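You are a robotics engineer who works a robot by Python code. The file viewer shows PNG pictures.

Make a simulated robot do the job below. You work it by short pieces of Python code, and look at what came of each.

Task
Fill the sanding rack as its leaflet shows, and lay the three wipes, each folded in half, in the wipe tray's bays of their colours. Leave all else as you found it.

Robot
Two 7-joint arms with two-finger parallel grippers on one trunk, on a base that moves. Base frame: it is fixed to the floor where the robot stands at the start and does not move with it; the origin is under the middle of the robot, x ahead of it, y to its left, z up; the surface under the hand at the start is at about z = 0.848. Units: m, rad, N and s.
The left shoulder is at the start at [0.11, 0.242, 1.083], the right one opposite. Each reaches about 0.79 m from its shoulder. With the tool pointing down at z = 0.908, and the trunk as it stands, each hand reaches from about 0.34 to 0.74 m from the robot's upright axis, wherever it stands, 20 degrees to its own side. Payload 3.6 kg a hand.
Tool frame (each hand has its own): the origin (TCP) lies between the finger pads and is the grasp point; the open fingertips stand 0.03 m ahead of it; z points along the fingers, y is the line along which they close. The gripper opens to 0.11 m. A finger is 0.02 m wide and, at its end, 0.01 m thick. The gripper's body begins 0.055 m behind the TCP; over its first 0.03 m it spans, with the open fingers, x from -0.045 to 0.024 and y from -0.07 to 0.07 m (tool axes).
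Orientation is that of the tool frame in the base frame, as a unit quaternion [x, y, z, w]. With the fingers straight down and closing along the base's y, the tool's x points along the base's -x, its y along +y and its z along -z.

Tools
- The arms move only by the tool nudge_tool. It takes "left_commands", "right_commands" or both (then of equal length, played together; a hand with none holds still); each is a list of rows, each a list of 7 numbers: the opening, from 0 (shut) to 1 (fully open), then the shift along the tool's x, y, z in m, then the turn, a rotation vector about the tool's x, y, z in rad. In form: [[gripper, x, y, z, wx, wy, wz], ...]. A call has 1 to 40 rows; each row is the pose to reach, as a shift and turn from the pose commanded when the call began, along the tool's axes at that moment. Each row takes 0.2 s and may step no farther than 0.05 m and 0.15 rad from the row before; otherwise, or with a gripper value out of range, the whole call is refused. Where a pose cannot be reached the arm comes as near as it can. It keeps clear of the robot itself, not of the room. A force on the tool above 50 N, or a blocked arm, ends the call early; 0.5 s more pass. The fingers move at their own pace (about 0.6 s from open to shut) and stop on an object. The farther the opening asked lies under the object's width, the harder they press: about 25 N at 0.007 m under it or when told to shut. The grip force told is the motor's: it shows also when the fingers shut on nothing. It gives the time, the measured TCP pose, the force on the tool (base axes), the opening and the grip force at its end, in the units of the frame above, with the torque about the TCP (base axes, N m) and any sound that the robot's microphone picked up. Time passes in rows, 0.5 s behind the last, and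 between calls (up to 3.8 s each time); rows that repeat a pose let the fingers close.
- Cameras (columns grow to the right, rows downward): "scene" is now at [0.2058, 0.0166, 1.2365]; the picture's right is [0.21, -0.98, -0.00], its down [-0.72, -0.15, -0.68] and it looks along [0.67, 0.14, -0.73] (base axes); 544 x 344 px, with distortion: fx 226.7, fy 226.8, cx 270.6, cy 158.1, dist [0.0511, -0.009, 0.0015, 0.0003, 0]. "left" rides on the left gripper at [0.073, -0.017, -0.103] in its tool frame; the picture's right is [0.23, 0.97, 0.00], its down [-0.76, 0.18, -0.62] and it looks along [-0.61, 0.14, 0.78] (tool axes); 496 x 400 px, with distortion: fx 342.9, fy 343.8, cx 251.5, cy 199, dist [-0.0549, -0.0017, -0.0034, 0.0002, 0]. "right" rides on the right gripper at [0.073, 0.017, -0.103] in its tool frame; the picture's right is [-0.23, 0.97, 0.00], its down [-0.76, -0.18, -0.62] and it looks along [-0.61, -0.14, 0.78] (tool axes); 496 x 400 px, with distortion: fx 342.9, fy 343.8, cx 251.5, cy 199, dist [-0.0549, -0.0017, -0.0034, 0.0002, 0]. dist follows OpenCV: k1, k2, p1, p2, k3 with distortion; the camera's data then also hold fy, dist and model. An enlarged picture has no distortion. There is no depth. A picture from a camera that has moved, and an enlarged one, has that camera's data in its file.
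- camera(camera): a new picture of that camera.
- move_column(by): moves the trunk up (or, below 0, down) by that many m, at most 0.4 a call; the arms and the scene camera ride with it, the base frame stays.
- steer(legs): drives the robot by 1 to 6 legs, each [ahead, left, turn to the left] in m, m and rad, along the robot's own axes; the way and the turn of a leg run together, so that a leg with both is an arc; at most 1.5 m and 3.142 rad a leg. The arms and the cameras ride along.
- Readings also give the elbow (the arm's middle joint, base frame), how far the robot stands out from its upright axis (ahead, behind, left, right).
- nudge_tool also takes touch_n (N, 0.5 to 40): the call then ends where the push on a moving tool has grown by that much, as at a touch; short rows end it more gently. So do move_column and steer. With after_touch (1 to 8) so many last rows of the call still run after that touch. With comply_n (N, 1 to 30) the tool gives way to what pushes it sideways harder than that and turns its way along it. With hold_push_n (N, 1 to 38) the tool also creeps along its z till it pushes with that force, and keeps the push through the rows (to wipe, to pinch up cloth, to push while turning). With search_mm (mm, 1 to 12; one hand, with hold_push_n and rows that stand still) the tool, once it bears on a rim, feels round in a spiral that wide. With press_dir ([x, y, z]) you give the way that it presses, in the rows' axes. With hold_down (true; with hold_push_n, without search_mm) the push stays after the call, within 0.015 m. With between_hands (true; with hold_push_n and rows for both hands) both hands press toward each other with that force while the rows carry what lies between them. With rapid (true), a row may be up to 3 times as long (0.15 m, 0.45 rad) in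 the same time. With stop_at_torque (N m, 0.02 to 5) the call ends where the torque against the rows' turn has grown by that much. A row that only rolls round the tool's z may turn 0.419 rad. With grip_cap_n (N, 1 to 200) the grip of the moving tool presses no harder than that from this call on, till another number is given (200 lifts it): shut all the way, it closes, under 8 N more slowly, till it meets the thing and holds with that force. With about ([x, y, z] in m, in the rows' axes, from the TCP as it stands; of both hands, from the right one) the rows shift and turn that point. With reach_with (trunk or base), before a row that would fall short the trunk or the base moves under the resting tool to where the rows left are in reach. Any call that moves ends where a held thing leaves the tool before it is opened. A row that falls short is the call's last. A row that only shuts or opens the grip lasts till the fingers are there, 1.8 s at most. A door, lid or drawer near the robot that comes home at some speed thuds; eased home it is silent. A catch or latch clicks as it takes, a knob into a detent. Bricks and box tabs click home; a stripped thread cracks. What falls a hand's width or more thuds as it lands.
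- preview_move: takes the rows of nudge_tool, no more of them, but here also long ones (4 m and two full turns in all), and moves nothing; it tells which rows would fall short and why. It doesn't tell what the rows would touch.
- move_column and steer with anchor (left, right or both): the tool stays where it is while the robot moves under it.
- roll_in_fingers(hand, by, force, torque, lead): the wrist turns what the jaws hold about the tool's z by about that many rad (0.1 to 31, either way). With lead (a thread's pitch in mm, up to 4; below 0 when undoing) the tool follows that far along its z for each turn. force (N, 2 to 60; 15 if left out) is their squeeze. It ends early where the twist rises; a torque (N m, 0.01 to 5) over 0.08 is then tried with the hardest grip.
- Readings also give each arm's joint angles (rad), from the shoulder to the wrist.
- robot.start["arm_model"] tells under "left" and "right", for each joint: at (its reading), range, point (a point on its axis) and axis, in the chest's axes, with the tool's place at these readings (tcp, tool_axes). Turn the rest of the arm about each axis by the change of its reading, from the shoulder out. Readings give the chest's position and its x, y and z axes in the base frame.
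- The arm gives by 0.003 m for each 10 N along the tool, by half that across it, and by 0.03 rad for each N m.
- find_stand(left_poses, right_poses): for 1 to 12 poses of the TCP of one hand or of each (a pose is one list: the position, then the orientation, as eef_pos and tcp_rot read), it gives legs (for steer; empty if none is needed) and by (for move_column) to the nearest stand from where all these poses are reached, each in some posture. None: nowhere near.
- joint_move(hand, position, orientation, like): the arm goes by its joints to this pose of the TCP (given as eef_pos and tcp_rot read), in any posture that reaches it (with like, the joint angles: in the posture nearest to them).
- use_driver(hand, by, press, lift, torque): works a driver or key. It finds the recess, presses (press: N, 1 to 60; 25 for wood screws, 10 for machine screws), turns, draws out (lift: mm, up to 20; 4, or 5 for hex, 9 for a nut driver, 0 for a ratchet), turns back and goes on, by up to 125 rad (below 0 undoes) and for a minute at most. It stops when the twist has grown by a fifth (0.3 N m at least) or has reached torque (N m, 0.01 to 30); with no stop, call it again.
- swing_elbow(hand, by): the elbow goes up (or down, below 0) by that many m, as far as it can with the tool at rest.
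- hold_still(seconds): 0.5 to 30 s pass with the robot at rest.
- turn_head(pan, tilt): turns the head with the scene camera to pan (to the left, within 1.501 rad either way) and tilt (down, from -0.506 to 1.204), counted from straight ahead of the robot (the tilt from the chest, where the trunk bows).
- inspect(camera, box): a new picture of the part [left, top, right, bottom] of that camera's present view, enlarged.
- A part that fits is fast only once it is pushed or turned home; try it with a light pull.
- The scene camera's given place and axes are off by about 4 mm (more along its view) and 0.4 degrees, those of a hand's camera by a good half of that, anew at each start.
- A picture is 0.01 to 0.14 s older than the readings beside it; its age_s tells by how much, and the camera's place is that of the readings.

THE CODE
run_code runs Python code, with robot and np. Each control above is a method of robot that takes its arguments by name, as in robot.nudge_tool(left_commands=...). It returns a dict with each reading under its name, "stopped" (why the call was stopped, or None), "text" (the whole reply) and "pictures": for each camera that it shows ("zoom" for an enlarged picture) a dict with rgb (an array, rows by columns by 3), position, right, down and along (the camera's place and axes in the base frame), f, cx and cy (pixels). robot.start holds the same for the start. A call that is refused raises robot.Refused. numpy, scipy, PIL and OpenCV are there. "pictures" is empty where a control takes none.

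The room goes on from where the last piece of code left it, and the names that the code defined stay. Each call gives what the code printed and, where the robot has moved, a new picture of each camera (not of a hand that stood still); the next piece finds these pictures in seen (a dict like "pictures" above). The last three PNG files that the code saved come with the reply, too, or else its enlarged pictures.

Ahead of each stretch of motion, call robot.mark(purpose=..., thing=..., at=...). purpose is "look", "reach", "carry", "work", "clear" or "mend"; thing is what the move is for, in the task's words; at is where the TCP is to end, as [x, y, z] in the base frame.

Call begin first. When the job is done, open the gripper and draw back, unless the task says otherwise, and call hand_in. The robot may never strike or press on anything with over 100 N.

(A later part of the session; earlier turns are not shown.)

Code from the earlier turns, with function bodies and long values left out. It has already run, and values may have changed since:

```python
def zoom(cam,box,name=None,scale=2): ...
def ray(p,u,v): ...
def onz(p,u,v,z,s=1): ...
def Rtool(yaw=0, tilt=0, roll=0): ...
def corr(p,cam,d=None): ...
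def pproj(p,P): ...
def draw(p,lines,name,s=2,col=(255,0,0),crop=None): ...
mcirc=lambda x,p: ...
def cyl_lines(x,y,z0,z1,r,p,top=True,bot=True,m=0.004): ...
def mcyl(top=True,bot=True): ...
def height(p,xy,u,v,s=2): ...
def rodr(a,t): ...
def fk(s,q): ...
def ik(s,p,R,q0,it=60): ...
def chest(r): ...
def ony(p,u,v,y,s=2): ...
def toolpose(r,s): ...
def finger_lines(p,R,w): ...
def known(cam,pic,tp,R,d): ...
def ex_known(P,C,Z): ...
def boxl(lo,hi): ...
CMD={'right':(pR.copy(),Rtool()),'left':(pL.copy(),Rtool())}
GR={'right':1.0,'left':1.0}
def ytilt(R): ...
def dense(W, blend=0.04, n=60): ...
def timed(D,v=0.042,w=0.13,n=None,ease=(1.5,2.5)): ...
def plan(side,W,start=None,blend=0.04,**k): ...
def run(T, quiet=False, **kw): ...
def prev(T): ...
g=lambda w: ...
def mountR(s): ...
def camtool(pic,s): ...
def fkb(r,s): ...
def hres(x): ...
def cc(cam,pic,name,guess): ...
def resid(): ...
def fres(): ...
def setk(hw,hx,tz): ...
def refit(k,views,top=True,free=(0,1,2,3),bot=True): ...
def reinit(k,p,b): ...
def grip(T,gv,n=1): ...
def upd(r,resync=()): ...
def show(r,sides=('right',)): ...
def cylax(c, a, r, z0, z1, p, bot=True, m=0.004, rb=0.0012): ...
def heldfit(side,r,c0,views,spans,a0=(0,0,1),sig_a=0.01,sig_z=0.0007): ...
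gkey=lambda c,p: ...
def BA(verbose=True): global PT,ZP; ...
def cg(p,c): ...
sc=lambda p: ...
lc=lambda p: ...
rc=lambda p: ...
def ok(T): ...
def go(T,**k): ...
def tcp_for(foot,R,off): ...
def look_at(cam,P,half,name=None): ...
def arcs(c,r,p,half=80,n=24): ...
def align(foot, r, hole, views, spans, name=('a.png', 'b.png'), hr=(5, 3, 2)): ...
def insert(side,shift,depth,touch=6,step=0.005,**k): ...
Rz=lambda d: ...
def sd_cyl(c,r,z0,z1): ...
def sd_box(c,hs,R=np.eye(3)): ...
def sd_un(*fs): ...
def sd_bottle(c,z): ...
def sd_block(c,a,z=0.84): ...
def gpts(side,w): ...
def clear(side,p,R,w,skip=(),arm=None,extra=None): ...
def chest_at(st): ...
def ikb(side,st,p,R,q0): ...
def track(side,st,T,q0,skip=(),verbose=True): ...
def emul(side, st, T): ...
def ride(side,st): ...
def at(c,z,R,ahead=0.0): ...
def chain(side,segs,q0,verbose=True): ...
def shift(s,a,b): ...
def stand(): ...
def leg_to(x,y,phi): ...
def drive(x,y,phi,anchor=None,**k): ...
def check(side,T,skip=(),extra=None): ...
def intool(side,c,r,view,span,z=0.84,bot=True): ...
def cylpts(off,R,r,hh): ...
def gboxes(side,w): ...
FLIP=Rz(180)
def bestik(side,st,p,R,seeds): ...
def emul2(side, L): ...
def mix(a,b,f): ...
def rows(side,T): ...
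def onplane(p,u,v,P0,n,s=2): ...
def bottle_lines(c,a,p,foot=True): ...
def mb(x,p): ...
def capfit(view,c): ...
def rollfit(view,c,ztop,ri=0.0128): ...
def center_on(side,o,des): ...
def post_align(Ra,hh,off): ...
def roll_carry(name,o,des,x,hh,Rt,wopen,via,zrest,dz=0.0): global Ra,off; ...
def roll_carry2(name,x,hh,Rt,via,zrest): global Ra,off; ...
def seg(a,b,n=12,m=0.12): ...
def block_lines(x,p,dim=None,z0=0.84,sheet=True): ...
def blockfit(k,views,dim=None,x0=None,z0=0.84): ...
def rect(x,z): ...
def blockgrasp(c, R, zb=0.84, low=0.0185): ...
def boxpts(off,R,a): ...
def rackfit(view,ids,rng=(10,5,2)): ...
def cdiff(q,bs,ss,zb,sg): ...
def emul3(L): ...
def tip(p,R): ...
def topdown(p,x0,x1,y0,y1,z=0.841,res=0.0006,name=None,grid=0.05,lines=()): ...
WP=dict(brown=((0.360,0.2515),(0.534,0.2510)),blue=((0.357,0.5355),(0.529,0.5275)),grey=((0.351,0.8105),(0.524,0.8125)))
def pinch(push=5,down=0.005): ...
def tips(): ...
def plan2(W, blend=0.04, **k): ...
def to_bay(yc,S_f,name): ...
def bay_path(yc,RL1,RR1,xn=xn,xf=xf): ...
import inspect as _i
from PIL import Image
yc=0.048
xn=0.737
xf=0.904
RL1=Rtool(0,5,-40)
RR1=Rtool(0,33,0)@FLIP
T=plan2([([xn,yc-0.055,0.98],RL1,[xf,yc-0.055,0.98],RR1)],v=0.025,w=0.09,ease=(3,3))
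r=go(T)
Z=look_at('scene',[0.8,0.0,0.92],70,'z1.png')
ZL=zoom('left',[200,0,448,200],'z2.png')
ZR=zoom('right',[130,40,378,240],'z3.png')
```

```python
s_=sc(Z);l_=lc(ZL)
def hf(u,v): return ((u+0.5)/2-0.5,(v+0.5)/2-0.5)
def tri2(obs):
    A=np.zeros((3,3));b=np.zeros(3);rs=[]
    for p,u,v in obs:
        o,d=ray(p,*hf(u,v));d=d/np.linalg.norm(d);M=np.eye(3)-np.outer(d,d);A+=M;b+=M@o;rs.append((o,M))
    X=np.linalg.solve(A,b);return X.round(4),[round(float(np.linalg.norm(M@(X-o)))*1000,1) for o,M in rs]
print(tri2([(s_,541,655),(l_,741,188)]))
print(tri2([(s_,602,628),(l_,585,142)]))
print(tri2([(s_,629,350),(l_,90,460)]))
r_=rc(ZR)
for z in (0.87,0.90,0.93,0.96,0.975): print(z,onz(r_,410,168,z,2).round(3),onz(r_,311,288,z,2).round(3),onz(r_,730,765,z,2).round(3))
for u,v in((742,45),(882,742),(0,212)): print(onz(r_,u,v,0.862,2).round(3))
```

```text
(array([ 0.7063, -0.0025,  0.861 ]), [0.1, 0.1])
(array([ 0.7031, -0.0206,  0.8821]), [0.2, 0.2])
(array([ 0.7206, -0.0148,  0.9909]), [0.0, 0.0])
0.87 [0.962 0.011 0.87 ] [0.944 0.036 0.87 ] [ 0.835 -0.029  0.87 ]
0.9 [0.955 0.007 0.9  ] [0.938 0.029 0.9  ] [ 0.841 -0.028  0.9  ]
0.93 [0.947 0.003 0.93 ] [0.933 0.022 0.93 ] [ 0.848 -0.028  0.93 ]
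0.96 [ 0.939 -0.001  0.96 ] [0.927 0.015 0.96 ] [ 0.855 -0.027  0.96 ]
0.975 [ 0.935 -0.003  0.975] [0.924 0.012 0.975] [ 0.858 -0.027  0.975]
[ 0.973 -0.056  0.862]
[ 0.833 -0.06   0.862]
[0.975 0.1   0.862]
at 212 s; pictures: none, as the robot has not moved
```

```python
pl=robot.camera(camera='left')['pictures']['left'];l0=lc(pl)
ZL2=zoom('left',[200,130,400,290],'z2.png');l2=lc(ZL2)
for P in ([0.944,0.036,0.87],[0.94,0.02,0.88],[0.94,0.0,0.88],[0.94,-0.01,0.88],[0.83,-0.028,0.87],[0.83,-0.01,0.865]):
    print(P,(pproj(s_,np.array(P))[0]*2).round(),pproj(l0,np.array(P))[0].round(),(pproj(l2,np.array(P))[0]*2).round())
for u,v in((741,188),(620,440),(500,680),(455,785)): print(onz(l_,u,v,0.863,2).round(3))
Z3=zoom('right',[190,70,290,150],'z3.png')
```

```text
[0.944, 0.036, 0.87] [450. 209.] [316. 305.] [570. 858.]
[0.94, 0.02, 0.88] [488. 199.] [298. 299.] [485. 826.]
[0.94, 0.0, 0.88] [534. 202.] [283. 286.] [407. 763.]
[0.94, -0.01, 0.88] [557. 204.] [275. 280.] [369. 733.]
[0.83, -0.028, 0.87] [605. 396.] [294. 185.] [464. 269.]
[0.83, -0.01, 0.865] [557. 401.] [315. 194.] [564. 312.]
[ 0.706 -0.002  0.863]
[ 0.75  -0.004  0.863]
[ 0.806 -0.008  0.863]
[ 0.836 -0.008  0.863]
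at 212 s; pictures: z2.png, z3.png
```

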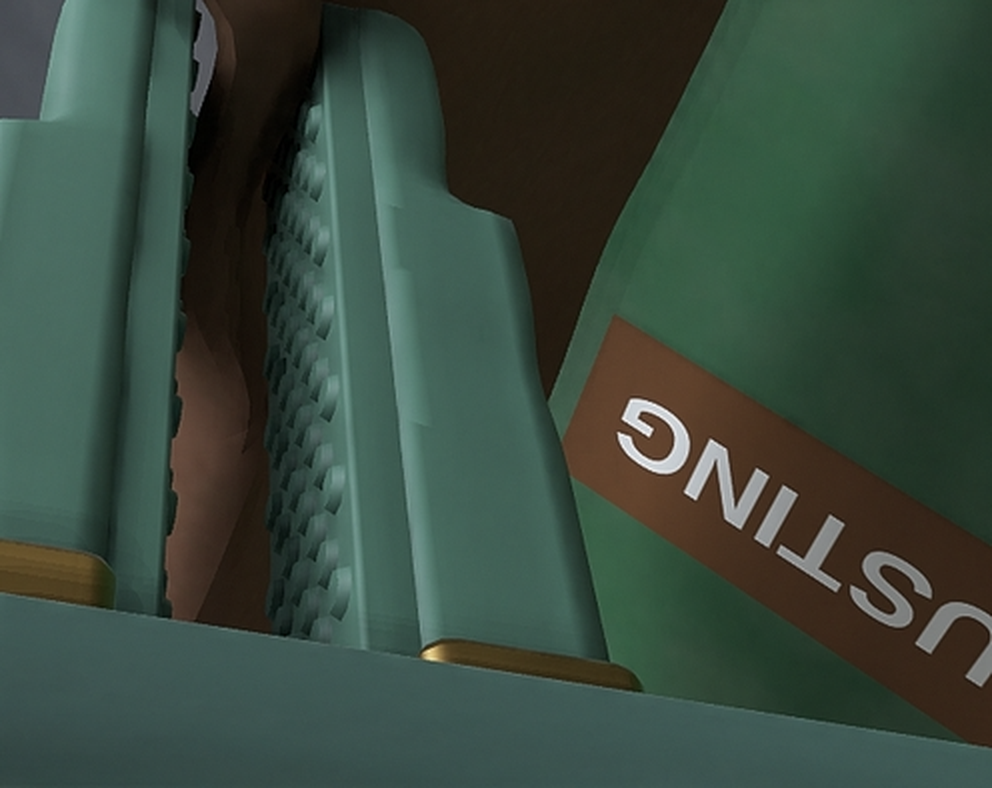

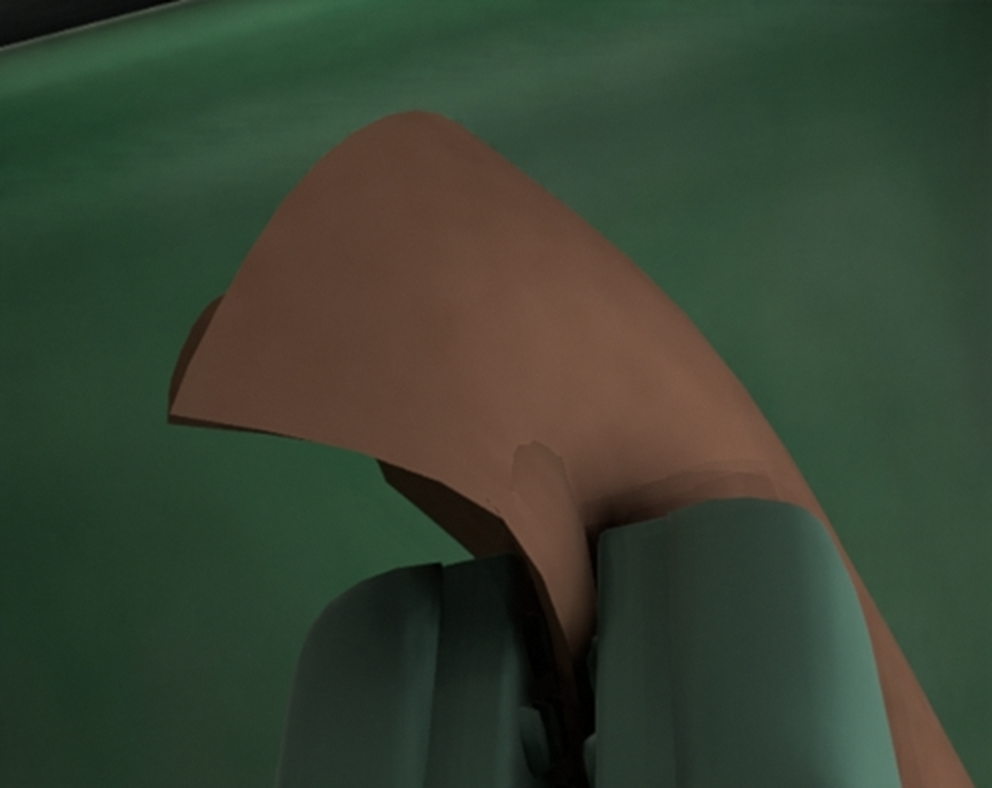

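```python
def lay_path(yc,xn,xf,RL=None,RR=None):
    RL=RL1 if RL is None else RL;RR=RR1 if RR is None else RR
    return [([xn,yc+y,z+dz],RL,[xf,yc+y,z],RR,0.02) for y,z,dz in((-0.052,0.963,0),(-0.02,0.945,0),(0.018,0.91,0),(0.042,0.878,0.002),(0.053,0.86,0.004))]
T=plan2(lay_path(yc,xn,xf),v=0.014,w=0.09,ease=(2,3))
print(check('left',T['left']),check('right',T['right']))
robot.mark(purpose='carry',thing='brown wipe',at=list(T['right'][-1][0]))
r=go(T)
Z=look_at('scene',[0.8,0.05,0.87],80,'z1.png')
```

```text
left rows 15 ikerr 0.0002 q [ 1.38 -0.04 -1.36  0.59  2.27 -1.37  0.51] [('tray', -6), ('table', 16), ('top', 124), ('small', 127)]
right rows 15 ikerr 0.0001 q [ 1.47 -0.04 -1.54  0.44 -2.5   1.14  0.63] [('tray', -7), ('table', 15), ('water', 80), ('soap', 109)]
-6 -7
t 215.4 stopped: None
  left [0.7353 0.1188 0.887 ] err mm [ 0.3 -1.4  0.1] rot [3. 7. 1.] yaw/tilt [-3.8 40.1] F [0.9, 0.4, 0.2] T [-0.04, 0.0, 0.0] w 0.0093 gf 24.5 q [1.389, -0.033, -1.375, 0.604, 2.283, -1.363, 0.518]
  right [0.8874 0.1011 0.8853] err mm [-0.2  0.1  0.2] rot [-2.  3.  1.] yaw/tilt [-180.    32.8] F [-0.2, 0.1, 0.8] T [-0.01, -0.04, -0.02] w 0.002 gf 25.1 q [1.485, -0.03, -1.6, 0.459, -2.445, 1.143, 0.653]
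  * left joints allow a turn about the tool's z of [3.491, -1.222]
  * right joints allow a turn about the tool's z of [2.443, -3.665]
at 215 s; pictures: scene, right, left, z1.png
```

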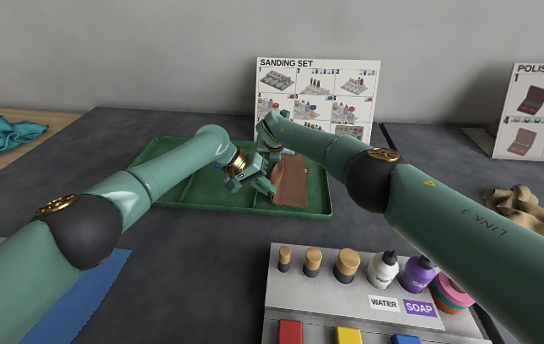

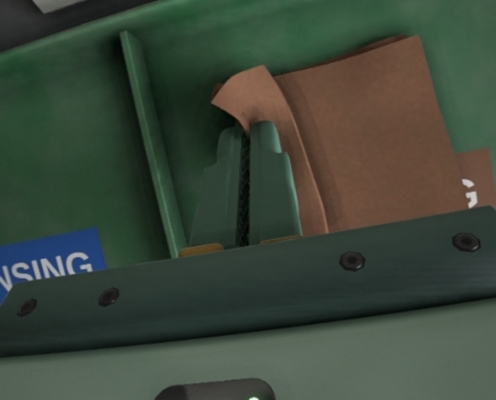

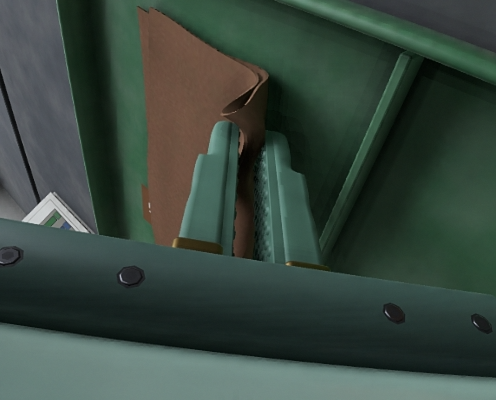

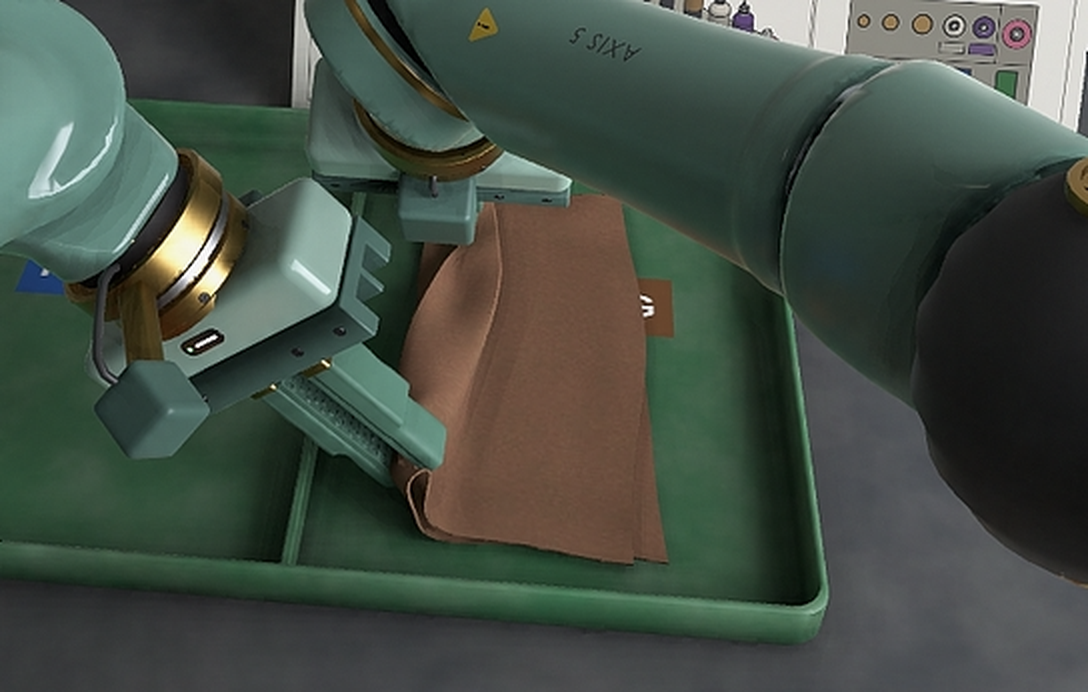

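```python
s_=sc(Z)
for u,v in((668,562),(633,564),(646,340),(618,197),(430,535),(290,563),(810,606)): print((u,v),onz(s_,u,v,0.847,2).round(3))
ZL=zoom('left',[110,0,360,200],'z2.png')
ZR=zoom('right',[150,20,450,260],'z3.png')
```

```text
(668, 562) [ 0.708 -0.003  0.847]
(633, 564) [0.705 0.011 0.847]
(646, 340) [0.834 0.005 0.847]
(618, 197) [0.937 0.02  0.847]
(430, 535) [0.71  0.092 0.847]
(290, 563) [0.69  0.146 0.847]
(810, 606) [ 0.693 -0.058  0.847]
at 215 s; pictures: z2.png, z3.png
```

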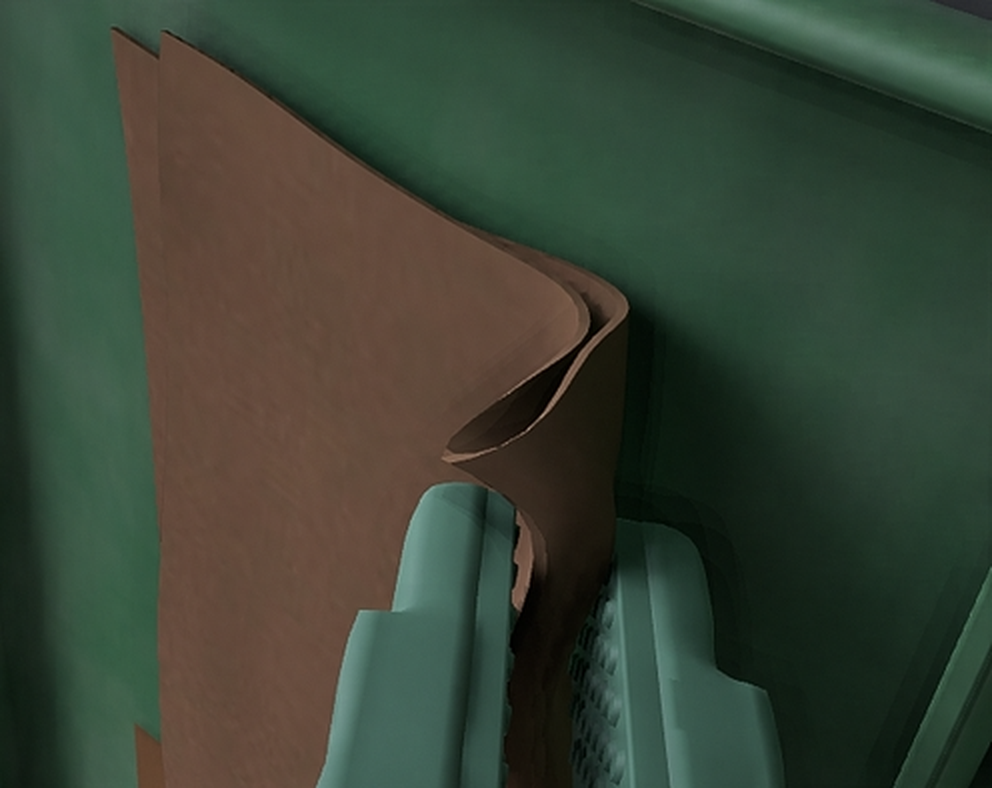

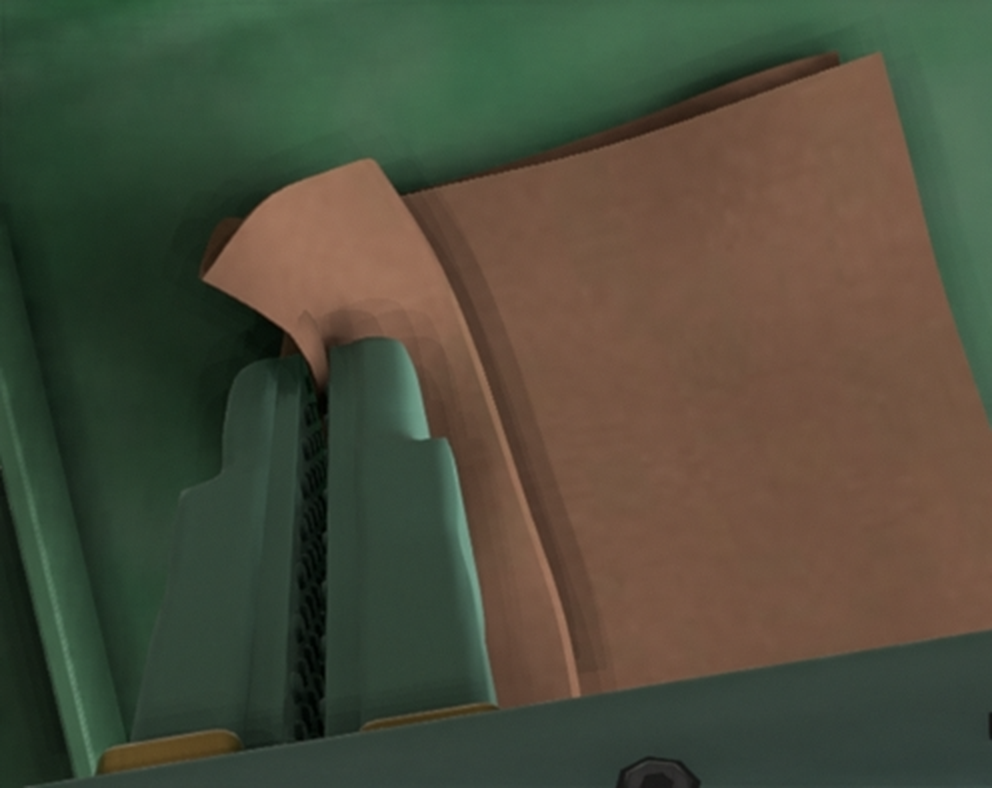

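```python
def setg(T,gs):
    # gs: function row index -> opening in m
    return {s_:[(p,R,g(gs(i))) for i,(p,R,_) in enumerate(t)] for s_,t in T.items()}
def divclear(T,yd):
    out={}
    for s_,t in T.items():
        m_=9;mz=9
        for p,R,gv in t:
            P=gpts(s_,max(gv*0.11,0.009))@R.T+p
            d=np.hypot(np.maximum(abs(P[:,1]-yd)-0.003,0),np.maximum(P[:,2]-0.863,0));m_=min(m_,d.min());mz=min(mz,P[:,2].min())
        out[s_]=(round(m_*1000,1),round(mz,4))
    return out
def release(yc,xn,xf,y0=0.064):
    T1=plan2([([xn,yc+y0,0.873],RL1,[xf,yc+y0,0.868],RR1)],v=0.007,ease=(1,1))
    sv=dict(CMD)
    for s_ in T1: CMD[s_]=T1[s_][-1][:2]
    T2=plan2([([xn,yc+y0+0.008,0.895],RL1,[xf,yc+y0+0.006,0.893],RR1),([xn-0.005,yc+y0+0.015,0.95],RL1,[xf-0.005,yc+y0+0.015,0.95],RR1)],v=0.022,ease=(3,2))
    CMD.update(sv)
    T2=setg(T2,lambda i:0.026 if i<3 else 0.05)
    return {s_:T1[s_]+[(*T1[s_][-1][:2],g(0.026))]*2+T2[s_] for s_ in T1}
T=release(yc,xn,xf)
print(len(T['left']),divclear(T,0.147),ok(T))
```

```text
13 {'left': (np.float64(6.9), np.float64(0.855)), 'right': (np.float64(8.2), np.float64(0.8559))} True
at 215 s; pictures: scene
```

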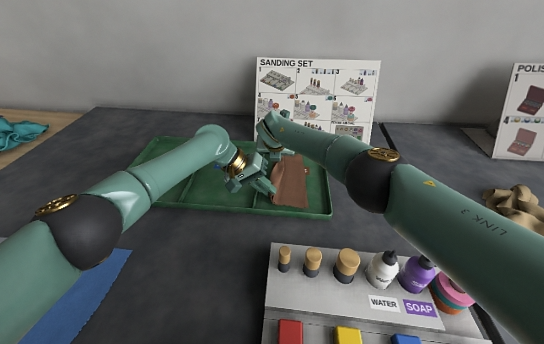

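```python
robot.mark(purpose='clear',thing='brown wipe',at=list(T['right'][-1][0]))
r=go(T)
Z=look_at('scene',[0.8,0.06,0.86],70,'z1.png')
```

```text
t 218.8 stopped: None
  left [0.7302 0.1455 0.9716] err mm [ 0.2 -0.8 -1.3] rot [3. 6. 1.] yaw/tilt [-3.8 40. ] F [0.3, -0.2, -0.4] T [0.0, -0.03, -0.01] w 0.0501 gf 0.0 q [1.506, 0.122, -1.346, 0.869, 2.325, -1.468, 0.742]
  right [0.8814 0.1285 0.9755] err mm [-1.2  1.5  0.4] rot [-3.  4.  1.] yaw/tilt [-180.    32.7] F [0.2, -0.7, 0.3] T [-0.01, -0.02, 0.01] w 0.0502 gf 0.0 q [1.648, -0.031, -1.618, 0.559, -2.421, 1.34, 0.607]
  * left joints allow a turn about the tool's z of [3.84, -1.222]
  * right joints allow a turn about the tool's z of [2.443, -3.665]
at 219 s; pictures: scene, right, left, z1.png
```

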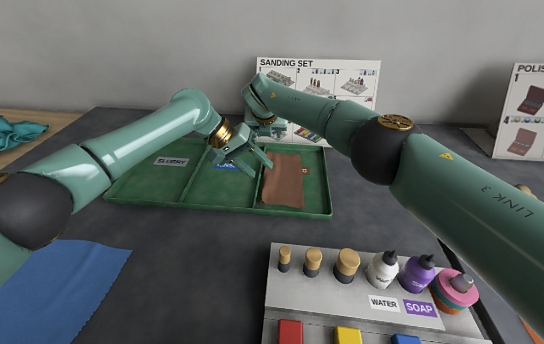

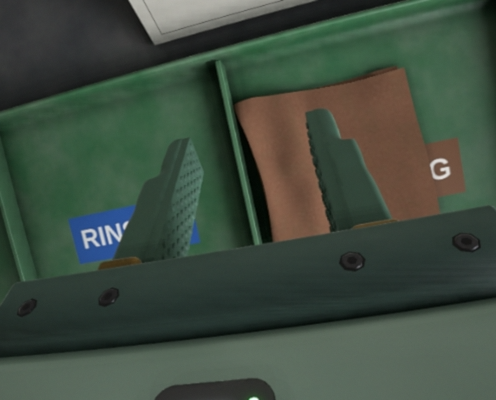

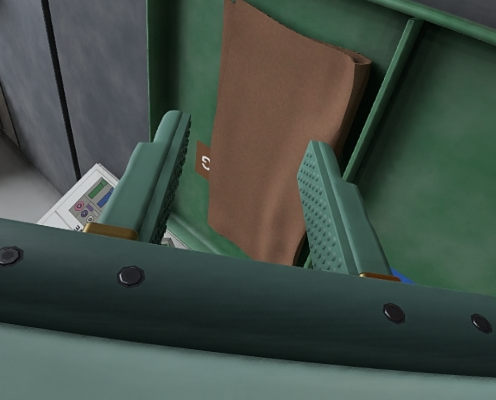

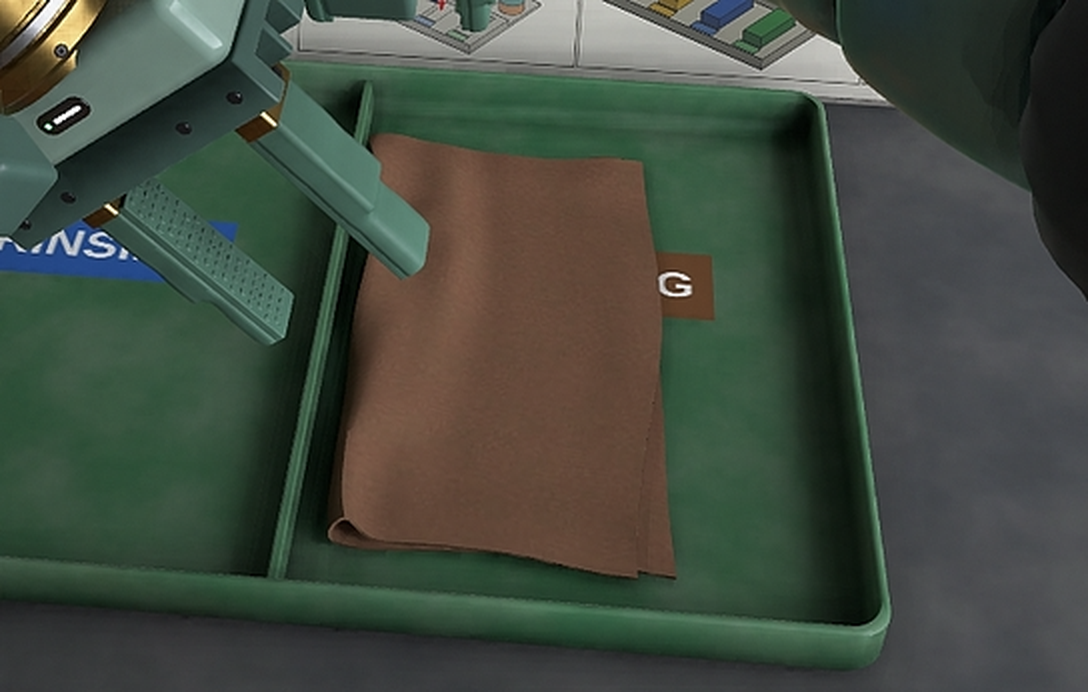

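```python
s_=sc(Z)
for u,v,z in((676,577,.845),(637,576,.847),(643,161,.847),(330,535,.85),(372,140,.857),(277,577,.847)): print((u,v),onz(s_,u,v,z,2).round(3))
ZR=zoom('right',[190,30,450,240],'z3.png')
print(WP)
S_b=(-0.04,0.47,19.0)
RL0=Rtool(0,0);RR0=Rtool(0,0)@FLIP
(pl_,pr_)=WP['blue']
print(emul3([(S_b,([*pl_,z],RL0),([*pr_,z],RR0)) for z in (0.93,0.878,1.03)]))
print(leg_to(*S_b))
```

```text
(676, 577) [0.708 0.008 0.845]
(637, 576) [0.705 0.021 0.847]
(643, 161) [0.936 0.023 0.847]
(330, 535) [0.708 0.13  0.85 ]
(372, 140) [0.924 0.145 0.857]
(277, 577) [0.689 0.146 0.847]
{'brown': ((0.36, 0.2515), (0.534, 0.251)), 'blue': ((0.357, 0.5355), (0.529, 0.5275)), 'grey': ((0.351, 0.8105), (0.524, 0.8125))}
every row is in reach
[-0.045214759516604974, 0.4821421838195912, 0.062378584572112754]
at 219 s; pictures: scene, z3.png
```

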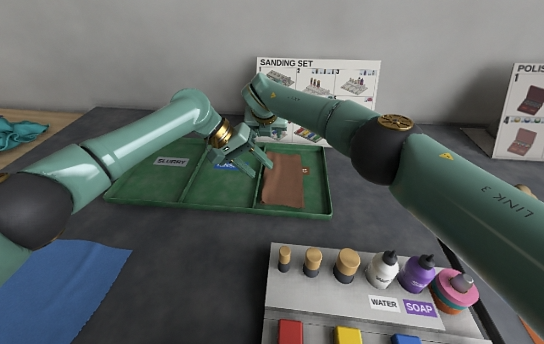

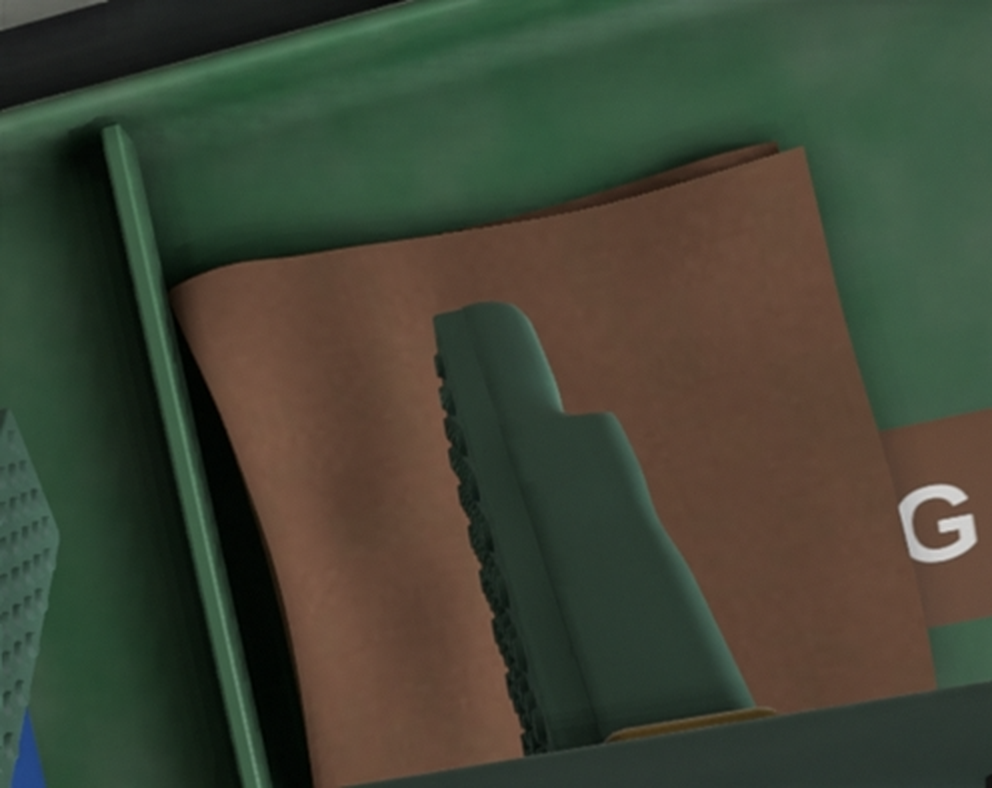

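```python
robot.mark(purpose='reach',thing='blue wipe',at=[*pr_,0.878])
r=drive(*S_b)
p=robot.camera(camera='scene')['pictures']['scene']
Zb=look_at('scene',[0.44,0.53,0.84],130)
_=topdown(sc(Zb),0.29,0.60,0.36,0.70,z=0.842,res=0.0004,name='td.png')
```

```text
t 222.2 stopped: None
  left [0.5342 0.6291 0.9715] err mm [0. 0. 0.] rot [ 0.  0. -0.] yaw/tilt [-0.5 40.1] F [0.5, 0.0, 0.3] T [0.0, -0.02, 0.01] w 0.0501 gf 0.1 q [1.506, 0.124, -1.346, 0.873, 2.325, -1.468, 0.744]
  right [0.6876 0.623  0.9749] err mm [0. 0. 0.] rot [-0.  0. -0.] yaw/tilt [-176.5   32.8] F [-0.4, -0.3, -0.5] T [-0.03, 0.0, -0.01] w 0.0502 gf 0.1 q [1.648, -0.031, -1.618, 0.559, -2.421, 1.34, 0.607]
leg [-0.045  0.482  0.062] stand [-0.0396  0.4728 18.8988  0.0988] [-0.0411, 0.4728, 0.331] [0.77, 0.311, 0.327, 0.296]
at 222 s; pictures: scene, right, left, td.png
```

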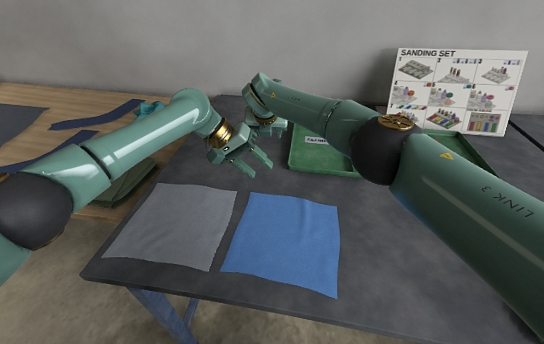

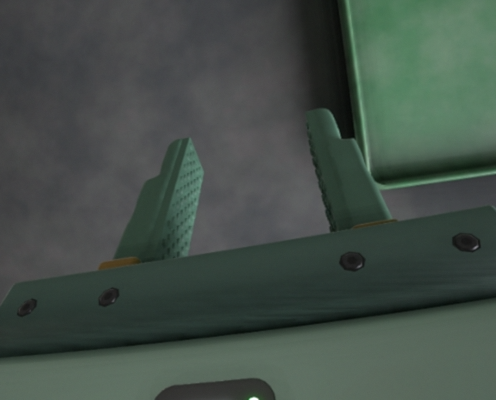

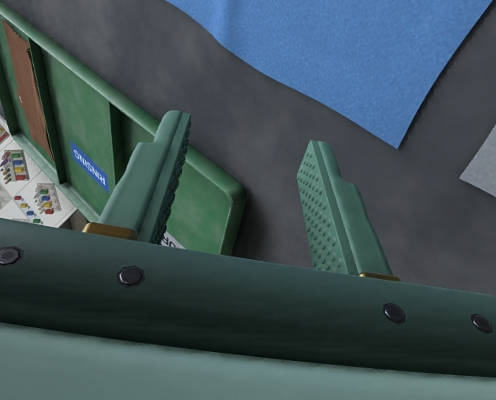

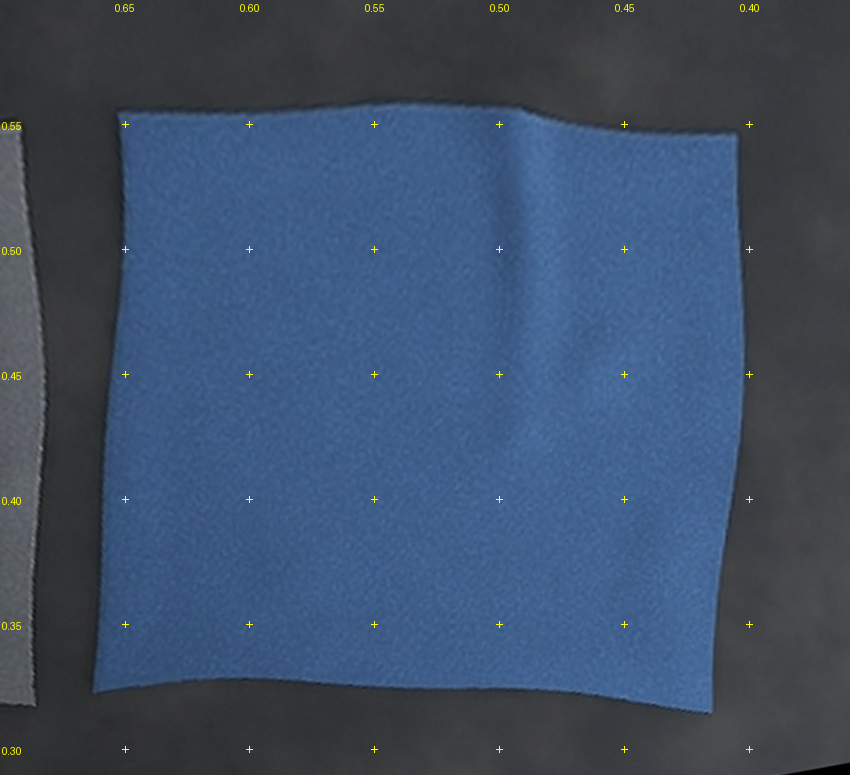

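```python
pl_,pr_=(0.357,0.537),(0.528,0.527)
RLp=Rtool(-3,0);RRp=Rtool(-3,0)@FLIP
T=plan2([([*pl_,0.895],RLp,[*pr_,0.895],RRp,0.03),([*pl_,0.848],RLp,[*pr_,0.848],RRp)],v=0.035,w=0.11,ease=(2,4))
print(check('left',T['left']),check('right',T['right']),T['left'][-1][0],GR)
robot.mark(purpose='reach',thing='blue wipe',at=[*pr_,0.878])
r=go(T)
```

```text
left rows 11 ikerr 0.0001 q [ 1.67 -0.02 -1.89  1.59  1.95 -1.49  1.68] [('table', 8), ('tray', 161), ('top', 391)]
right rows 11 ikerr 0.0002 q [ 1.51  0.42 -1.61  1.34 -2.24  1.68  0.8 ] [('table', 8), ('tray', 72), ('small', 229), ('deck', 332)]
8 8 [0.357 0.537 0.878] {'right': 0.4545454545454546, 'left': 0.4545454545454546}
t 224.7 stopped: None
  left [0.3577 0.5369 0.8779] err mm [ 0.7 -0.1 -0.1] rot [1. 2. 3.] yaw/tilt [-2.8  0.1] F [0.1, 0.3, 0.8] T [0.01, 0.0, 0.01] w 0.0501 gf 0.2 q [1.66, -0.017, -1.874, 1.592, 1.944, -1.508, 1.686]
  right [0.5291 0.5257 0.8786] err mm [ 1.1 -1.3  0.6] rot [-3.  2.  3.] yaw/tilt [177.2   0.2] F [-0.1, -1.0, 0.5] T [0.0, 0.03, -0.03] w 0.0502 gf 0.2 q [1.52, 0.424, -1.628, 1.34, -2.224, 1.674, 0.805]
  * left joints allow a turn about the tool's z of [4.887, -1.92]
  * right joints allow a turn about the tool's z of [2.443, -3.84]
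at 225 s; pictures: scene, right, left
```

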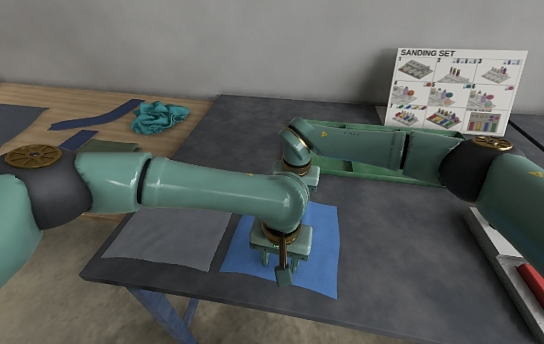

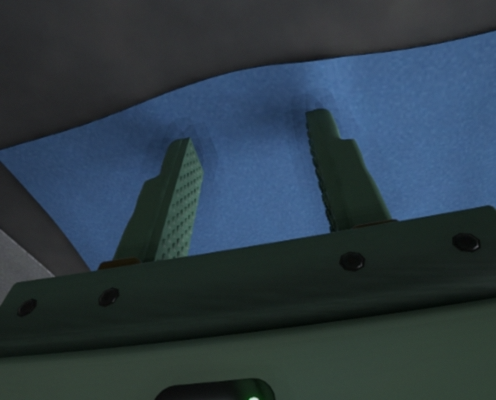

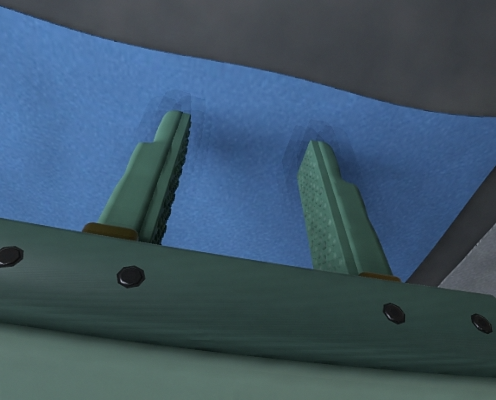

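```python
robot.mark(purpose='work',thing='blue wipe',at=[*pr_,0.872])
r=pinch()
print(tips())
```

```text
t 230.9 stopped: None
  left [0.357  0.5378 0.8709] err mm [0. 0. 0.] rot [ 0. -0.  0.] yaw/tilt [-3.   0.2] F [-1.1, 0.4, 6.2] T [0.01, 0.01, -0.03] w 0.0043 gf 3.1 q [1.644, -0.017, -1.881, 1.581, 1.923, -1.497, 1.676]
  right [0.5305 0.5258 0.8716] err mm [0. 0. 0.] rot [-0.  0. -0.] yaw/tilt [177.3   0.2] F [-1.2, 1.7, 4.8] T [0.04, -0.01, -0.02] w 0.0034 gf 3.9 q [1.506, 0.421, -1.627, 1.326, -2.224, 1.656, 0.803]
  * left_mean force [0.8, 0.68, 4.91]
  * right_mean force [-1.14, 0.54, 5.06]
  * left joints allow a turn about the tool's z of [4.887, -1.745]
  * right joints allow a turn about the tool's z of [2.443, -3.84]
{'left': array([0.3571, 0.5378, 0.8409]), 'right': array([0.5305, 0.5258, 0.8416])}
at 231 s; pictures: scene, right, left
```

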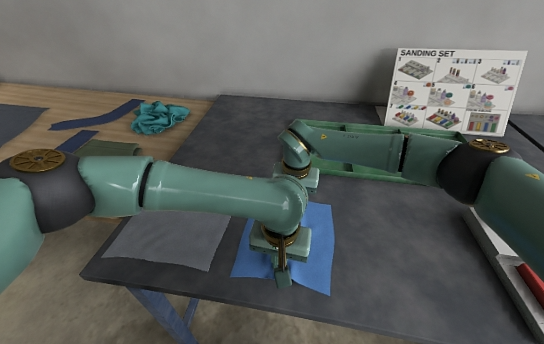

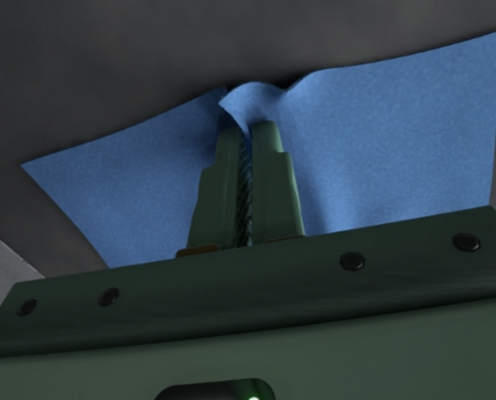

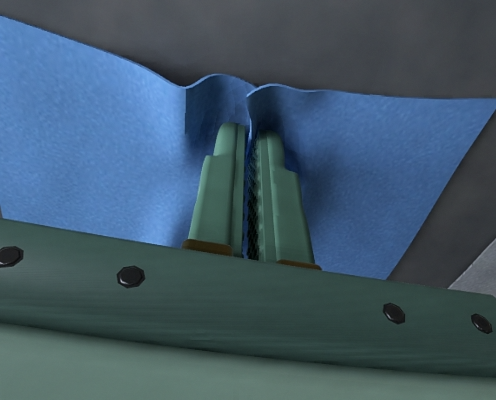

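```python
def lift_out(yc,S_f,xn,xf,ys=-0.07,zc=1.0):
    s=tuple(stand());S_f=(*S_f[:3],s[3])
    L=[(S_f,tip([xn,yc+y,z],RL1),tip([xf,yc+y,z],RR1)) for y,z in((ys,zc),(ys,0.963),(ys+0.075,0.91),(ys+0.11,0.862),(ys+0.13,0.95))]
    print(emul3(L))
    a=shift((np.array([xn,yc+ys,zc]),RL1,0),S_f,s);b=shift((np.array([xf,yc+ys,zc]),RR1,0),S_f,s);print(a[0],b[0])
    t=tips()
    T=plan2([([*t['left'][:2],0.995],CMD['left'][1],[*t['right'][:2],0.995],CMD['right'][1],0.04),(a[0],a[1],b[0],b[1])],v=0.028,w=0.09,ease=(4,3))
    return T
yc=0.25;S_f=(0.145,yc-0.04,15.4)
T=lift_out(yc,S_f,xn,xf)
print(check('left',T['left']),check('right',T['right']),ok(T))
for a,b in zip(T['left'],T['right']):
    ta=a[0]+a[1][:,2]*.03;tb=b[0]+b[1][:,2]*.03;print(ta.round(3),round(np.linalg.norm(ta-tb),4))
```

```text
every row is in reach
[0.5529 0.4789 1.    ] [0.7196 0.4891 1.    ]
left rows 17 ikerr 0.0001 q [ 1.6  -0.22 -1.31  0.62  2.26 -1.45  0.85] [('table', 4), ('tray', 171), ('deck', 391), ('top', 393)]
right rows 17 ikerr 0.0001 q [ 1.75  0.46 -1.63  1.13 -2.43  1.44  0.62] [('table', 5), ('tray', 111), ('small', 230)]
4 5 True
[0.357 0.538 0.844] 0.1738
[0.357 0.538 0.854] 0.1738
[0.357 0.538 0.871] 0.1738
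[0.357 0.538 0.895] 0.1738
[0.357 0.538 0.922] 0.1738
[0.357 0.538 0.949] 0.1738
[0.361 0.537 0.976] 0.1739
[0.375 0.532 0.991] 0.1736
[0.395 0.526 0.996] 0.1723
[0.42  0.519 0.997] 0.1713
[0.444 0.512 0.997] 0.1704
[0.468 0.504 0.998] 0.1696
[0.492 0.497 0.998] 0.1688
[0.517 0.49  0.999] 0.168
[0.537 0.484 1.   ] 0.1675
[0.549 0.48  1.   ] 0.1671
[0.553 0.479 1.   ] 0.167
at 231 s; pictures: scene
```

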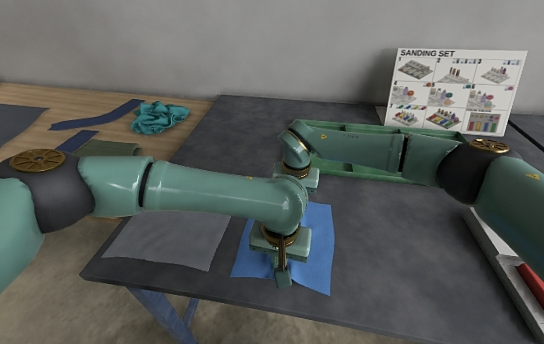

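```python
robot.mark(purpose='carry',thing='blue wipe',at=list(tip([xf,yc+0.035,0.862],RR1)[0]))
r=go(T)
Z=look_at('scene',[0.62,0.48,0.93],70,'z1.png')
```

```text
t 235.5 stopped: None
  left [0.5502 0.4978 1.0205] err mm [ 0.5 -0.2 -2.4] rot [ 5.  6. -1.] yaw/tilt [-0.4 39.9] F [-1.5, 0.1, -0.4] T [0.08, 0.02, 0.01] w 0.0022 gf 25.1 q [1.602, -0.225, -1.311, 0.616, 2.267, -1.461, 0.857]
  right [0.7015 0.4893 1.0246] err mm [-1.7  1.2 -0.5] rot [-1. -1. -6.] yaw/tilt [-176.9   33. ] F [-0.1, -0.8, -0.1] T [0.01, -0.03, 0.02] w 0.002 gf 25.3 q [1.759, 0.466, -1.644, 1.154, -2.428, 1.449, 0.637]
  * left joints allow a turn about the tool's z of [3.84, -1.222]
  * right joints allow a turn about the tool's z of [2.618, -3.84]
at 236 s; pictures: scene, right, left, z1.png
```

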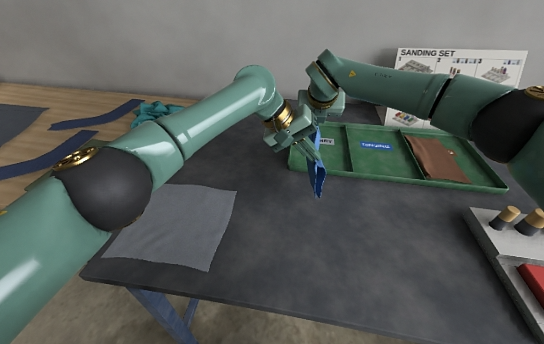

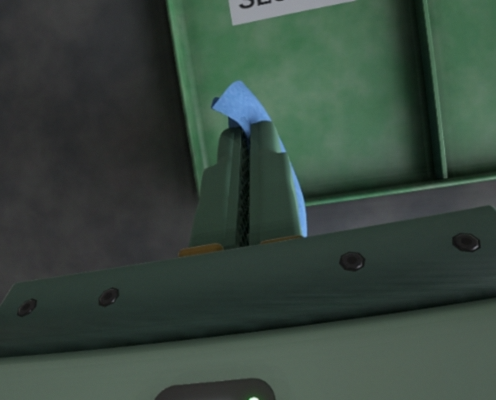

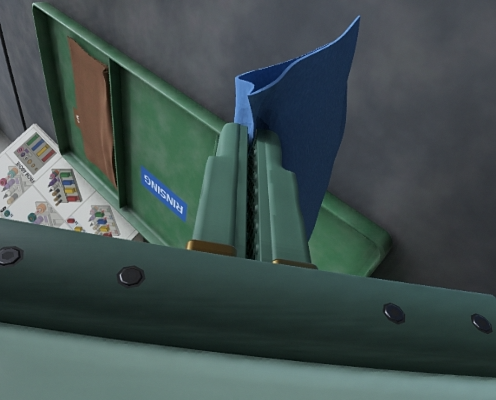

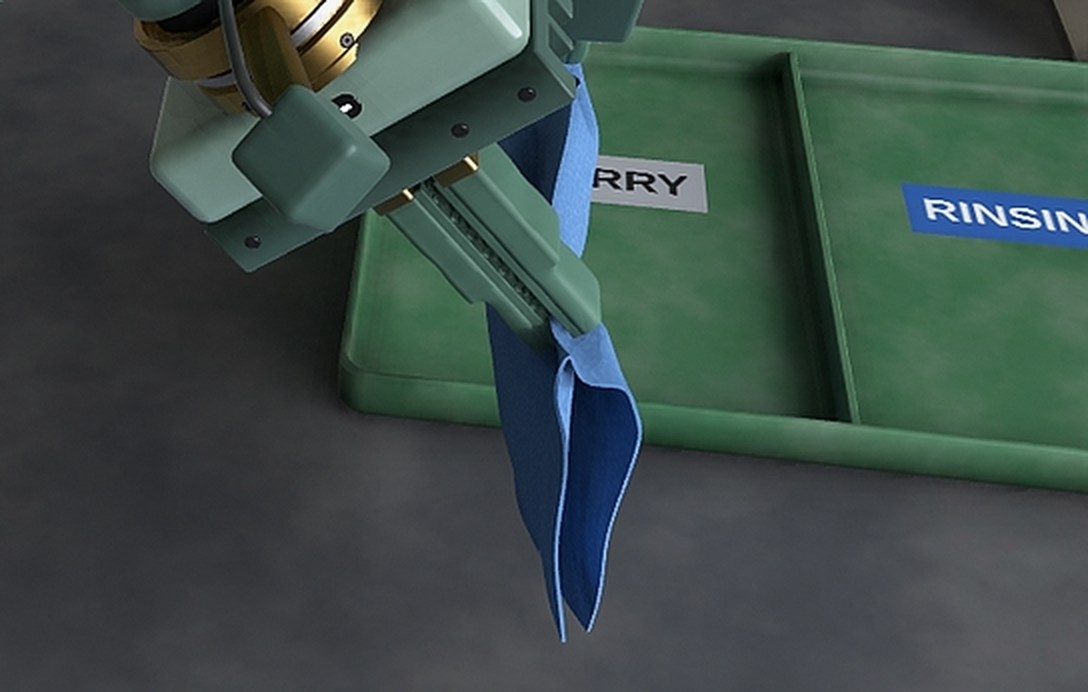

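```python
r=drive(*S_f)
print(tips())
Z=look_at('scene',[0.8,0.2,0.92],70,'z1.png');ZL=zoom('left',[200,0,448,200],'z2.png')
```

```text
t 238.7 stopped: None
  left [0.7367 0.2012 1.0201] err mm [0. 0. 0.] rot [ 0.  0. -0.] yaw/tilt [-3.8 39.9] F [-0.5, 0.2, -0.8] T [0.03, -0.01, 0.03] w 0.0022 gf 24.7 q [1.602, -0.229, -1.311, 0.611, 2.267, -1.463, 0.855]
  right [0.8868 0.1816 1.0239] err mm [0. 0. 0.] rot [-0. -0.  0.] yaw/tilt [179.8  32.9] F [-0.4, -0.6, -0.2] T [-0.03, 0.0, -0.02] w 0.002 gf 25.1 q [1.758, 0.468, -1.644, 1.155, -2.428, 1.449, 0.637]
leg [ 0.099 -0.305 -0.061] stand [ 0.1469  0.2116 15.426   0.0993] [0.1472, 0.2117, 0.264] [0.732, 0.306, 0.306, 0.425]
{'left': array([0.7386, 0.182 , 0.9971]), 'right': array([0.9031, 0.1814, 0.9987])}
at 240 s; pictures: scene, right, left, z1.png, z2.png
```

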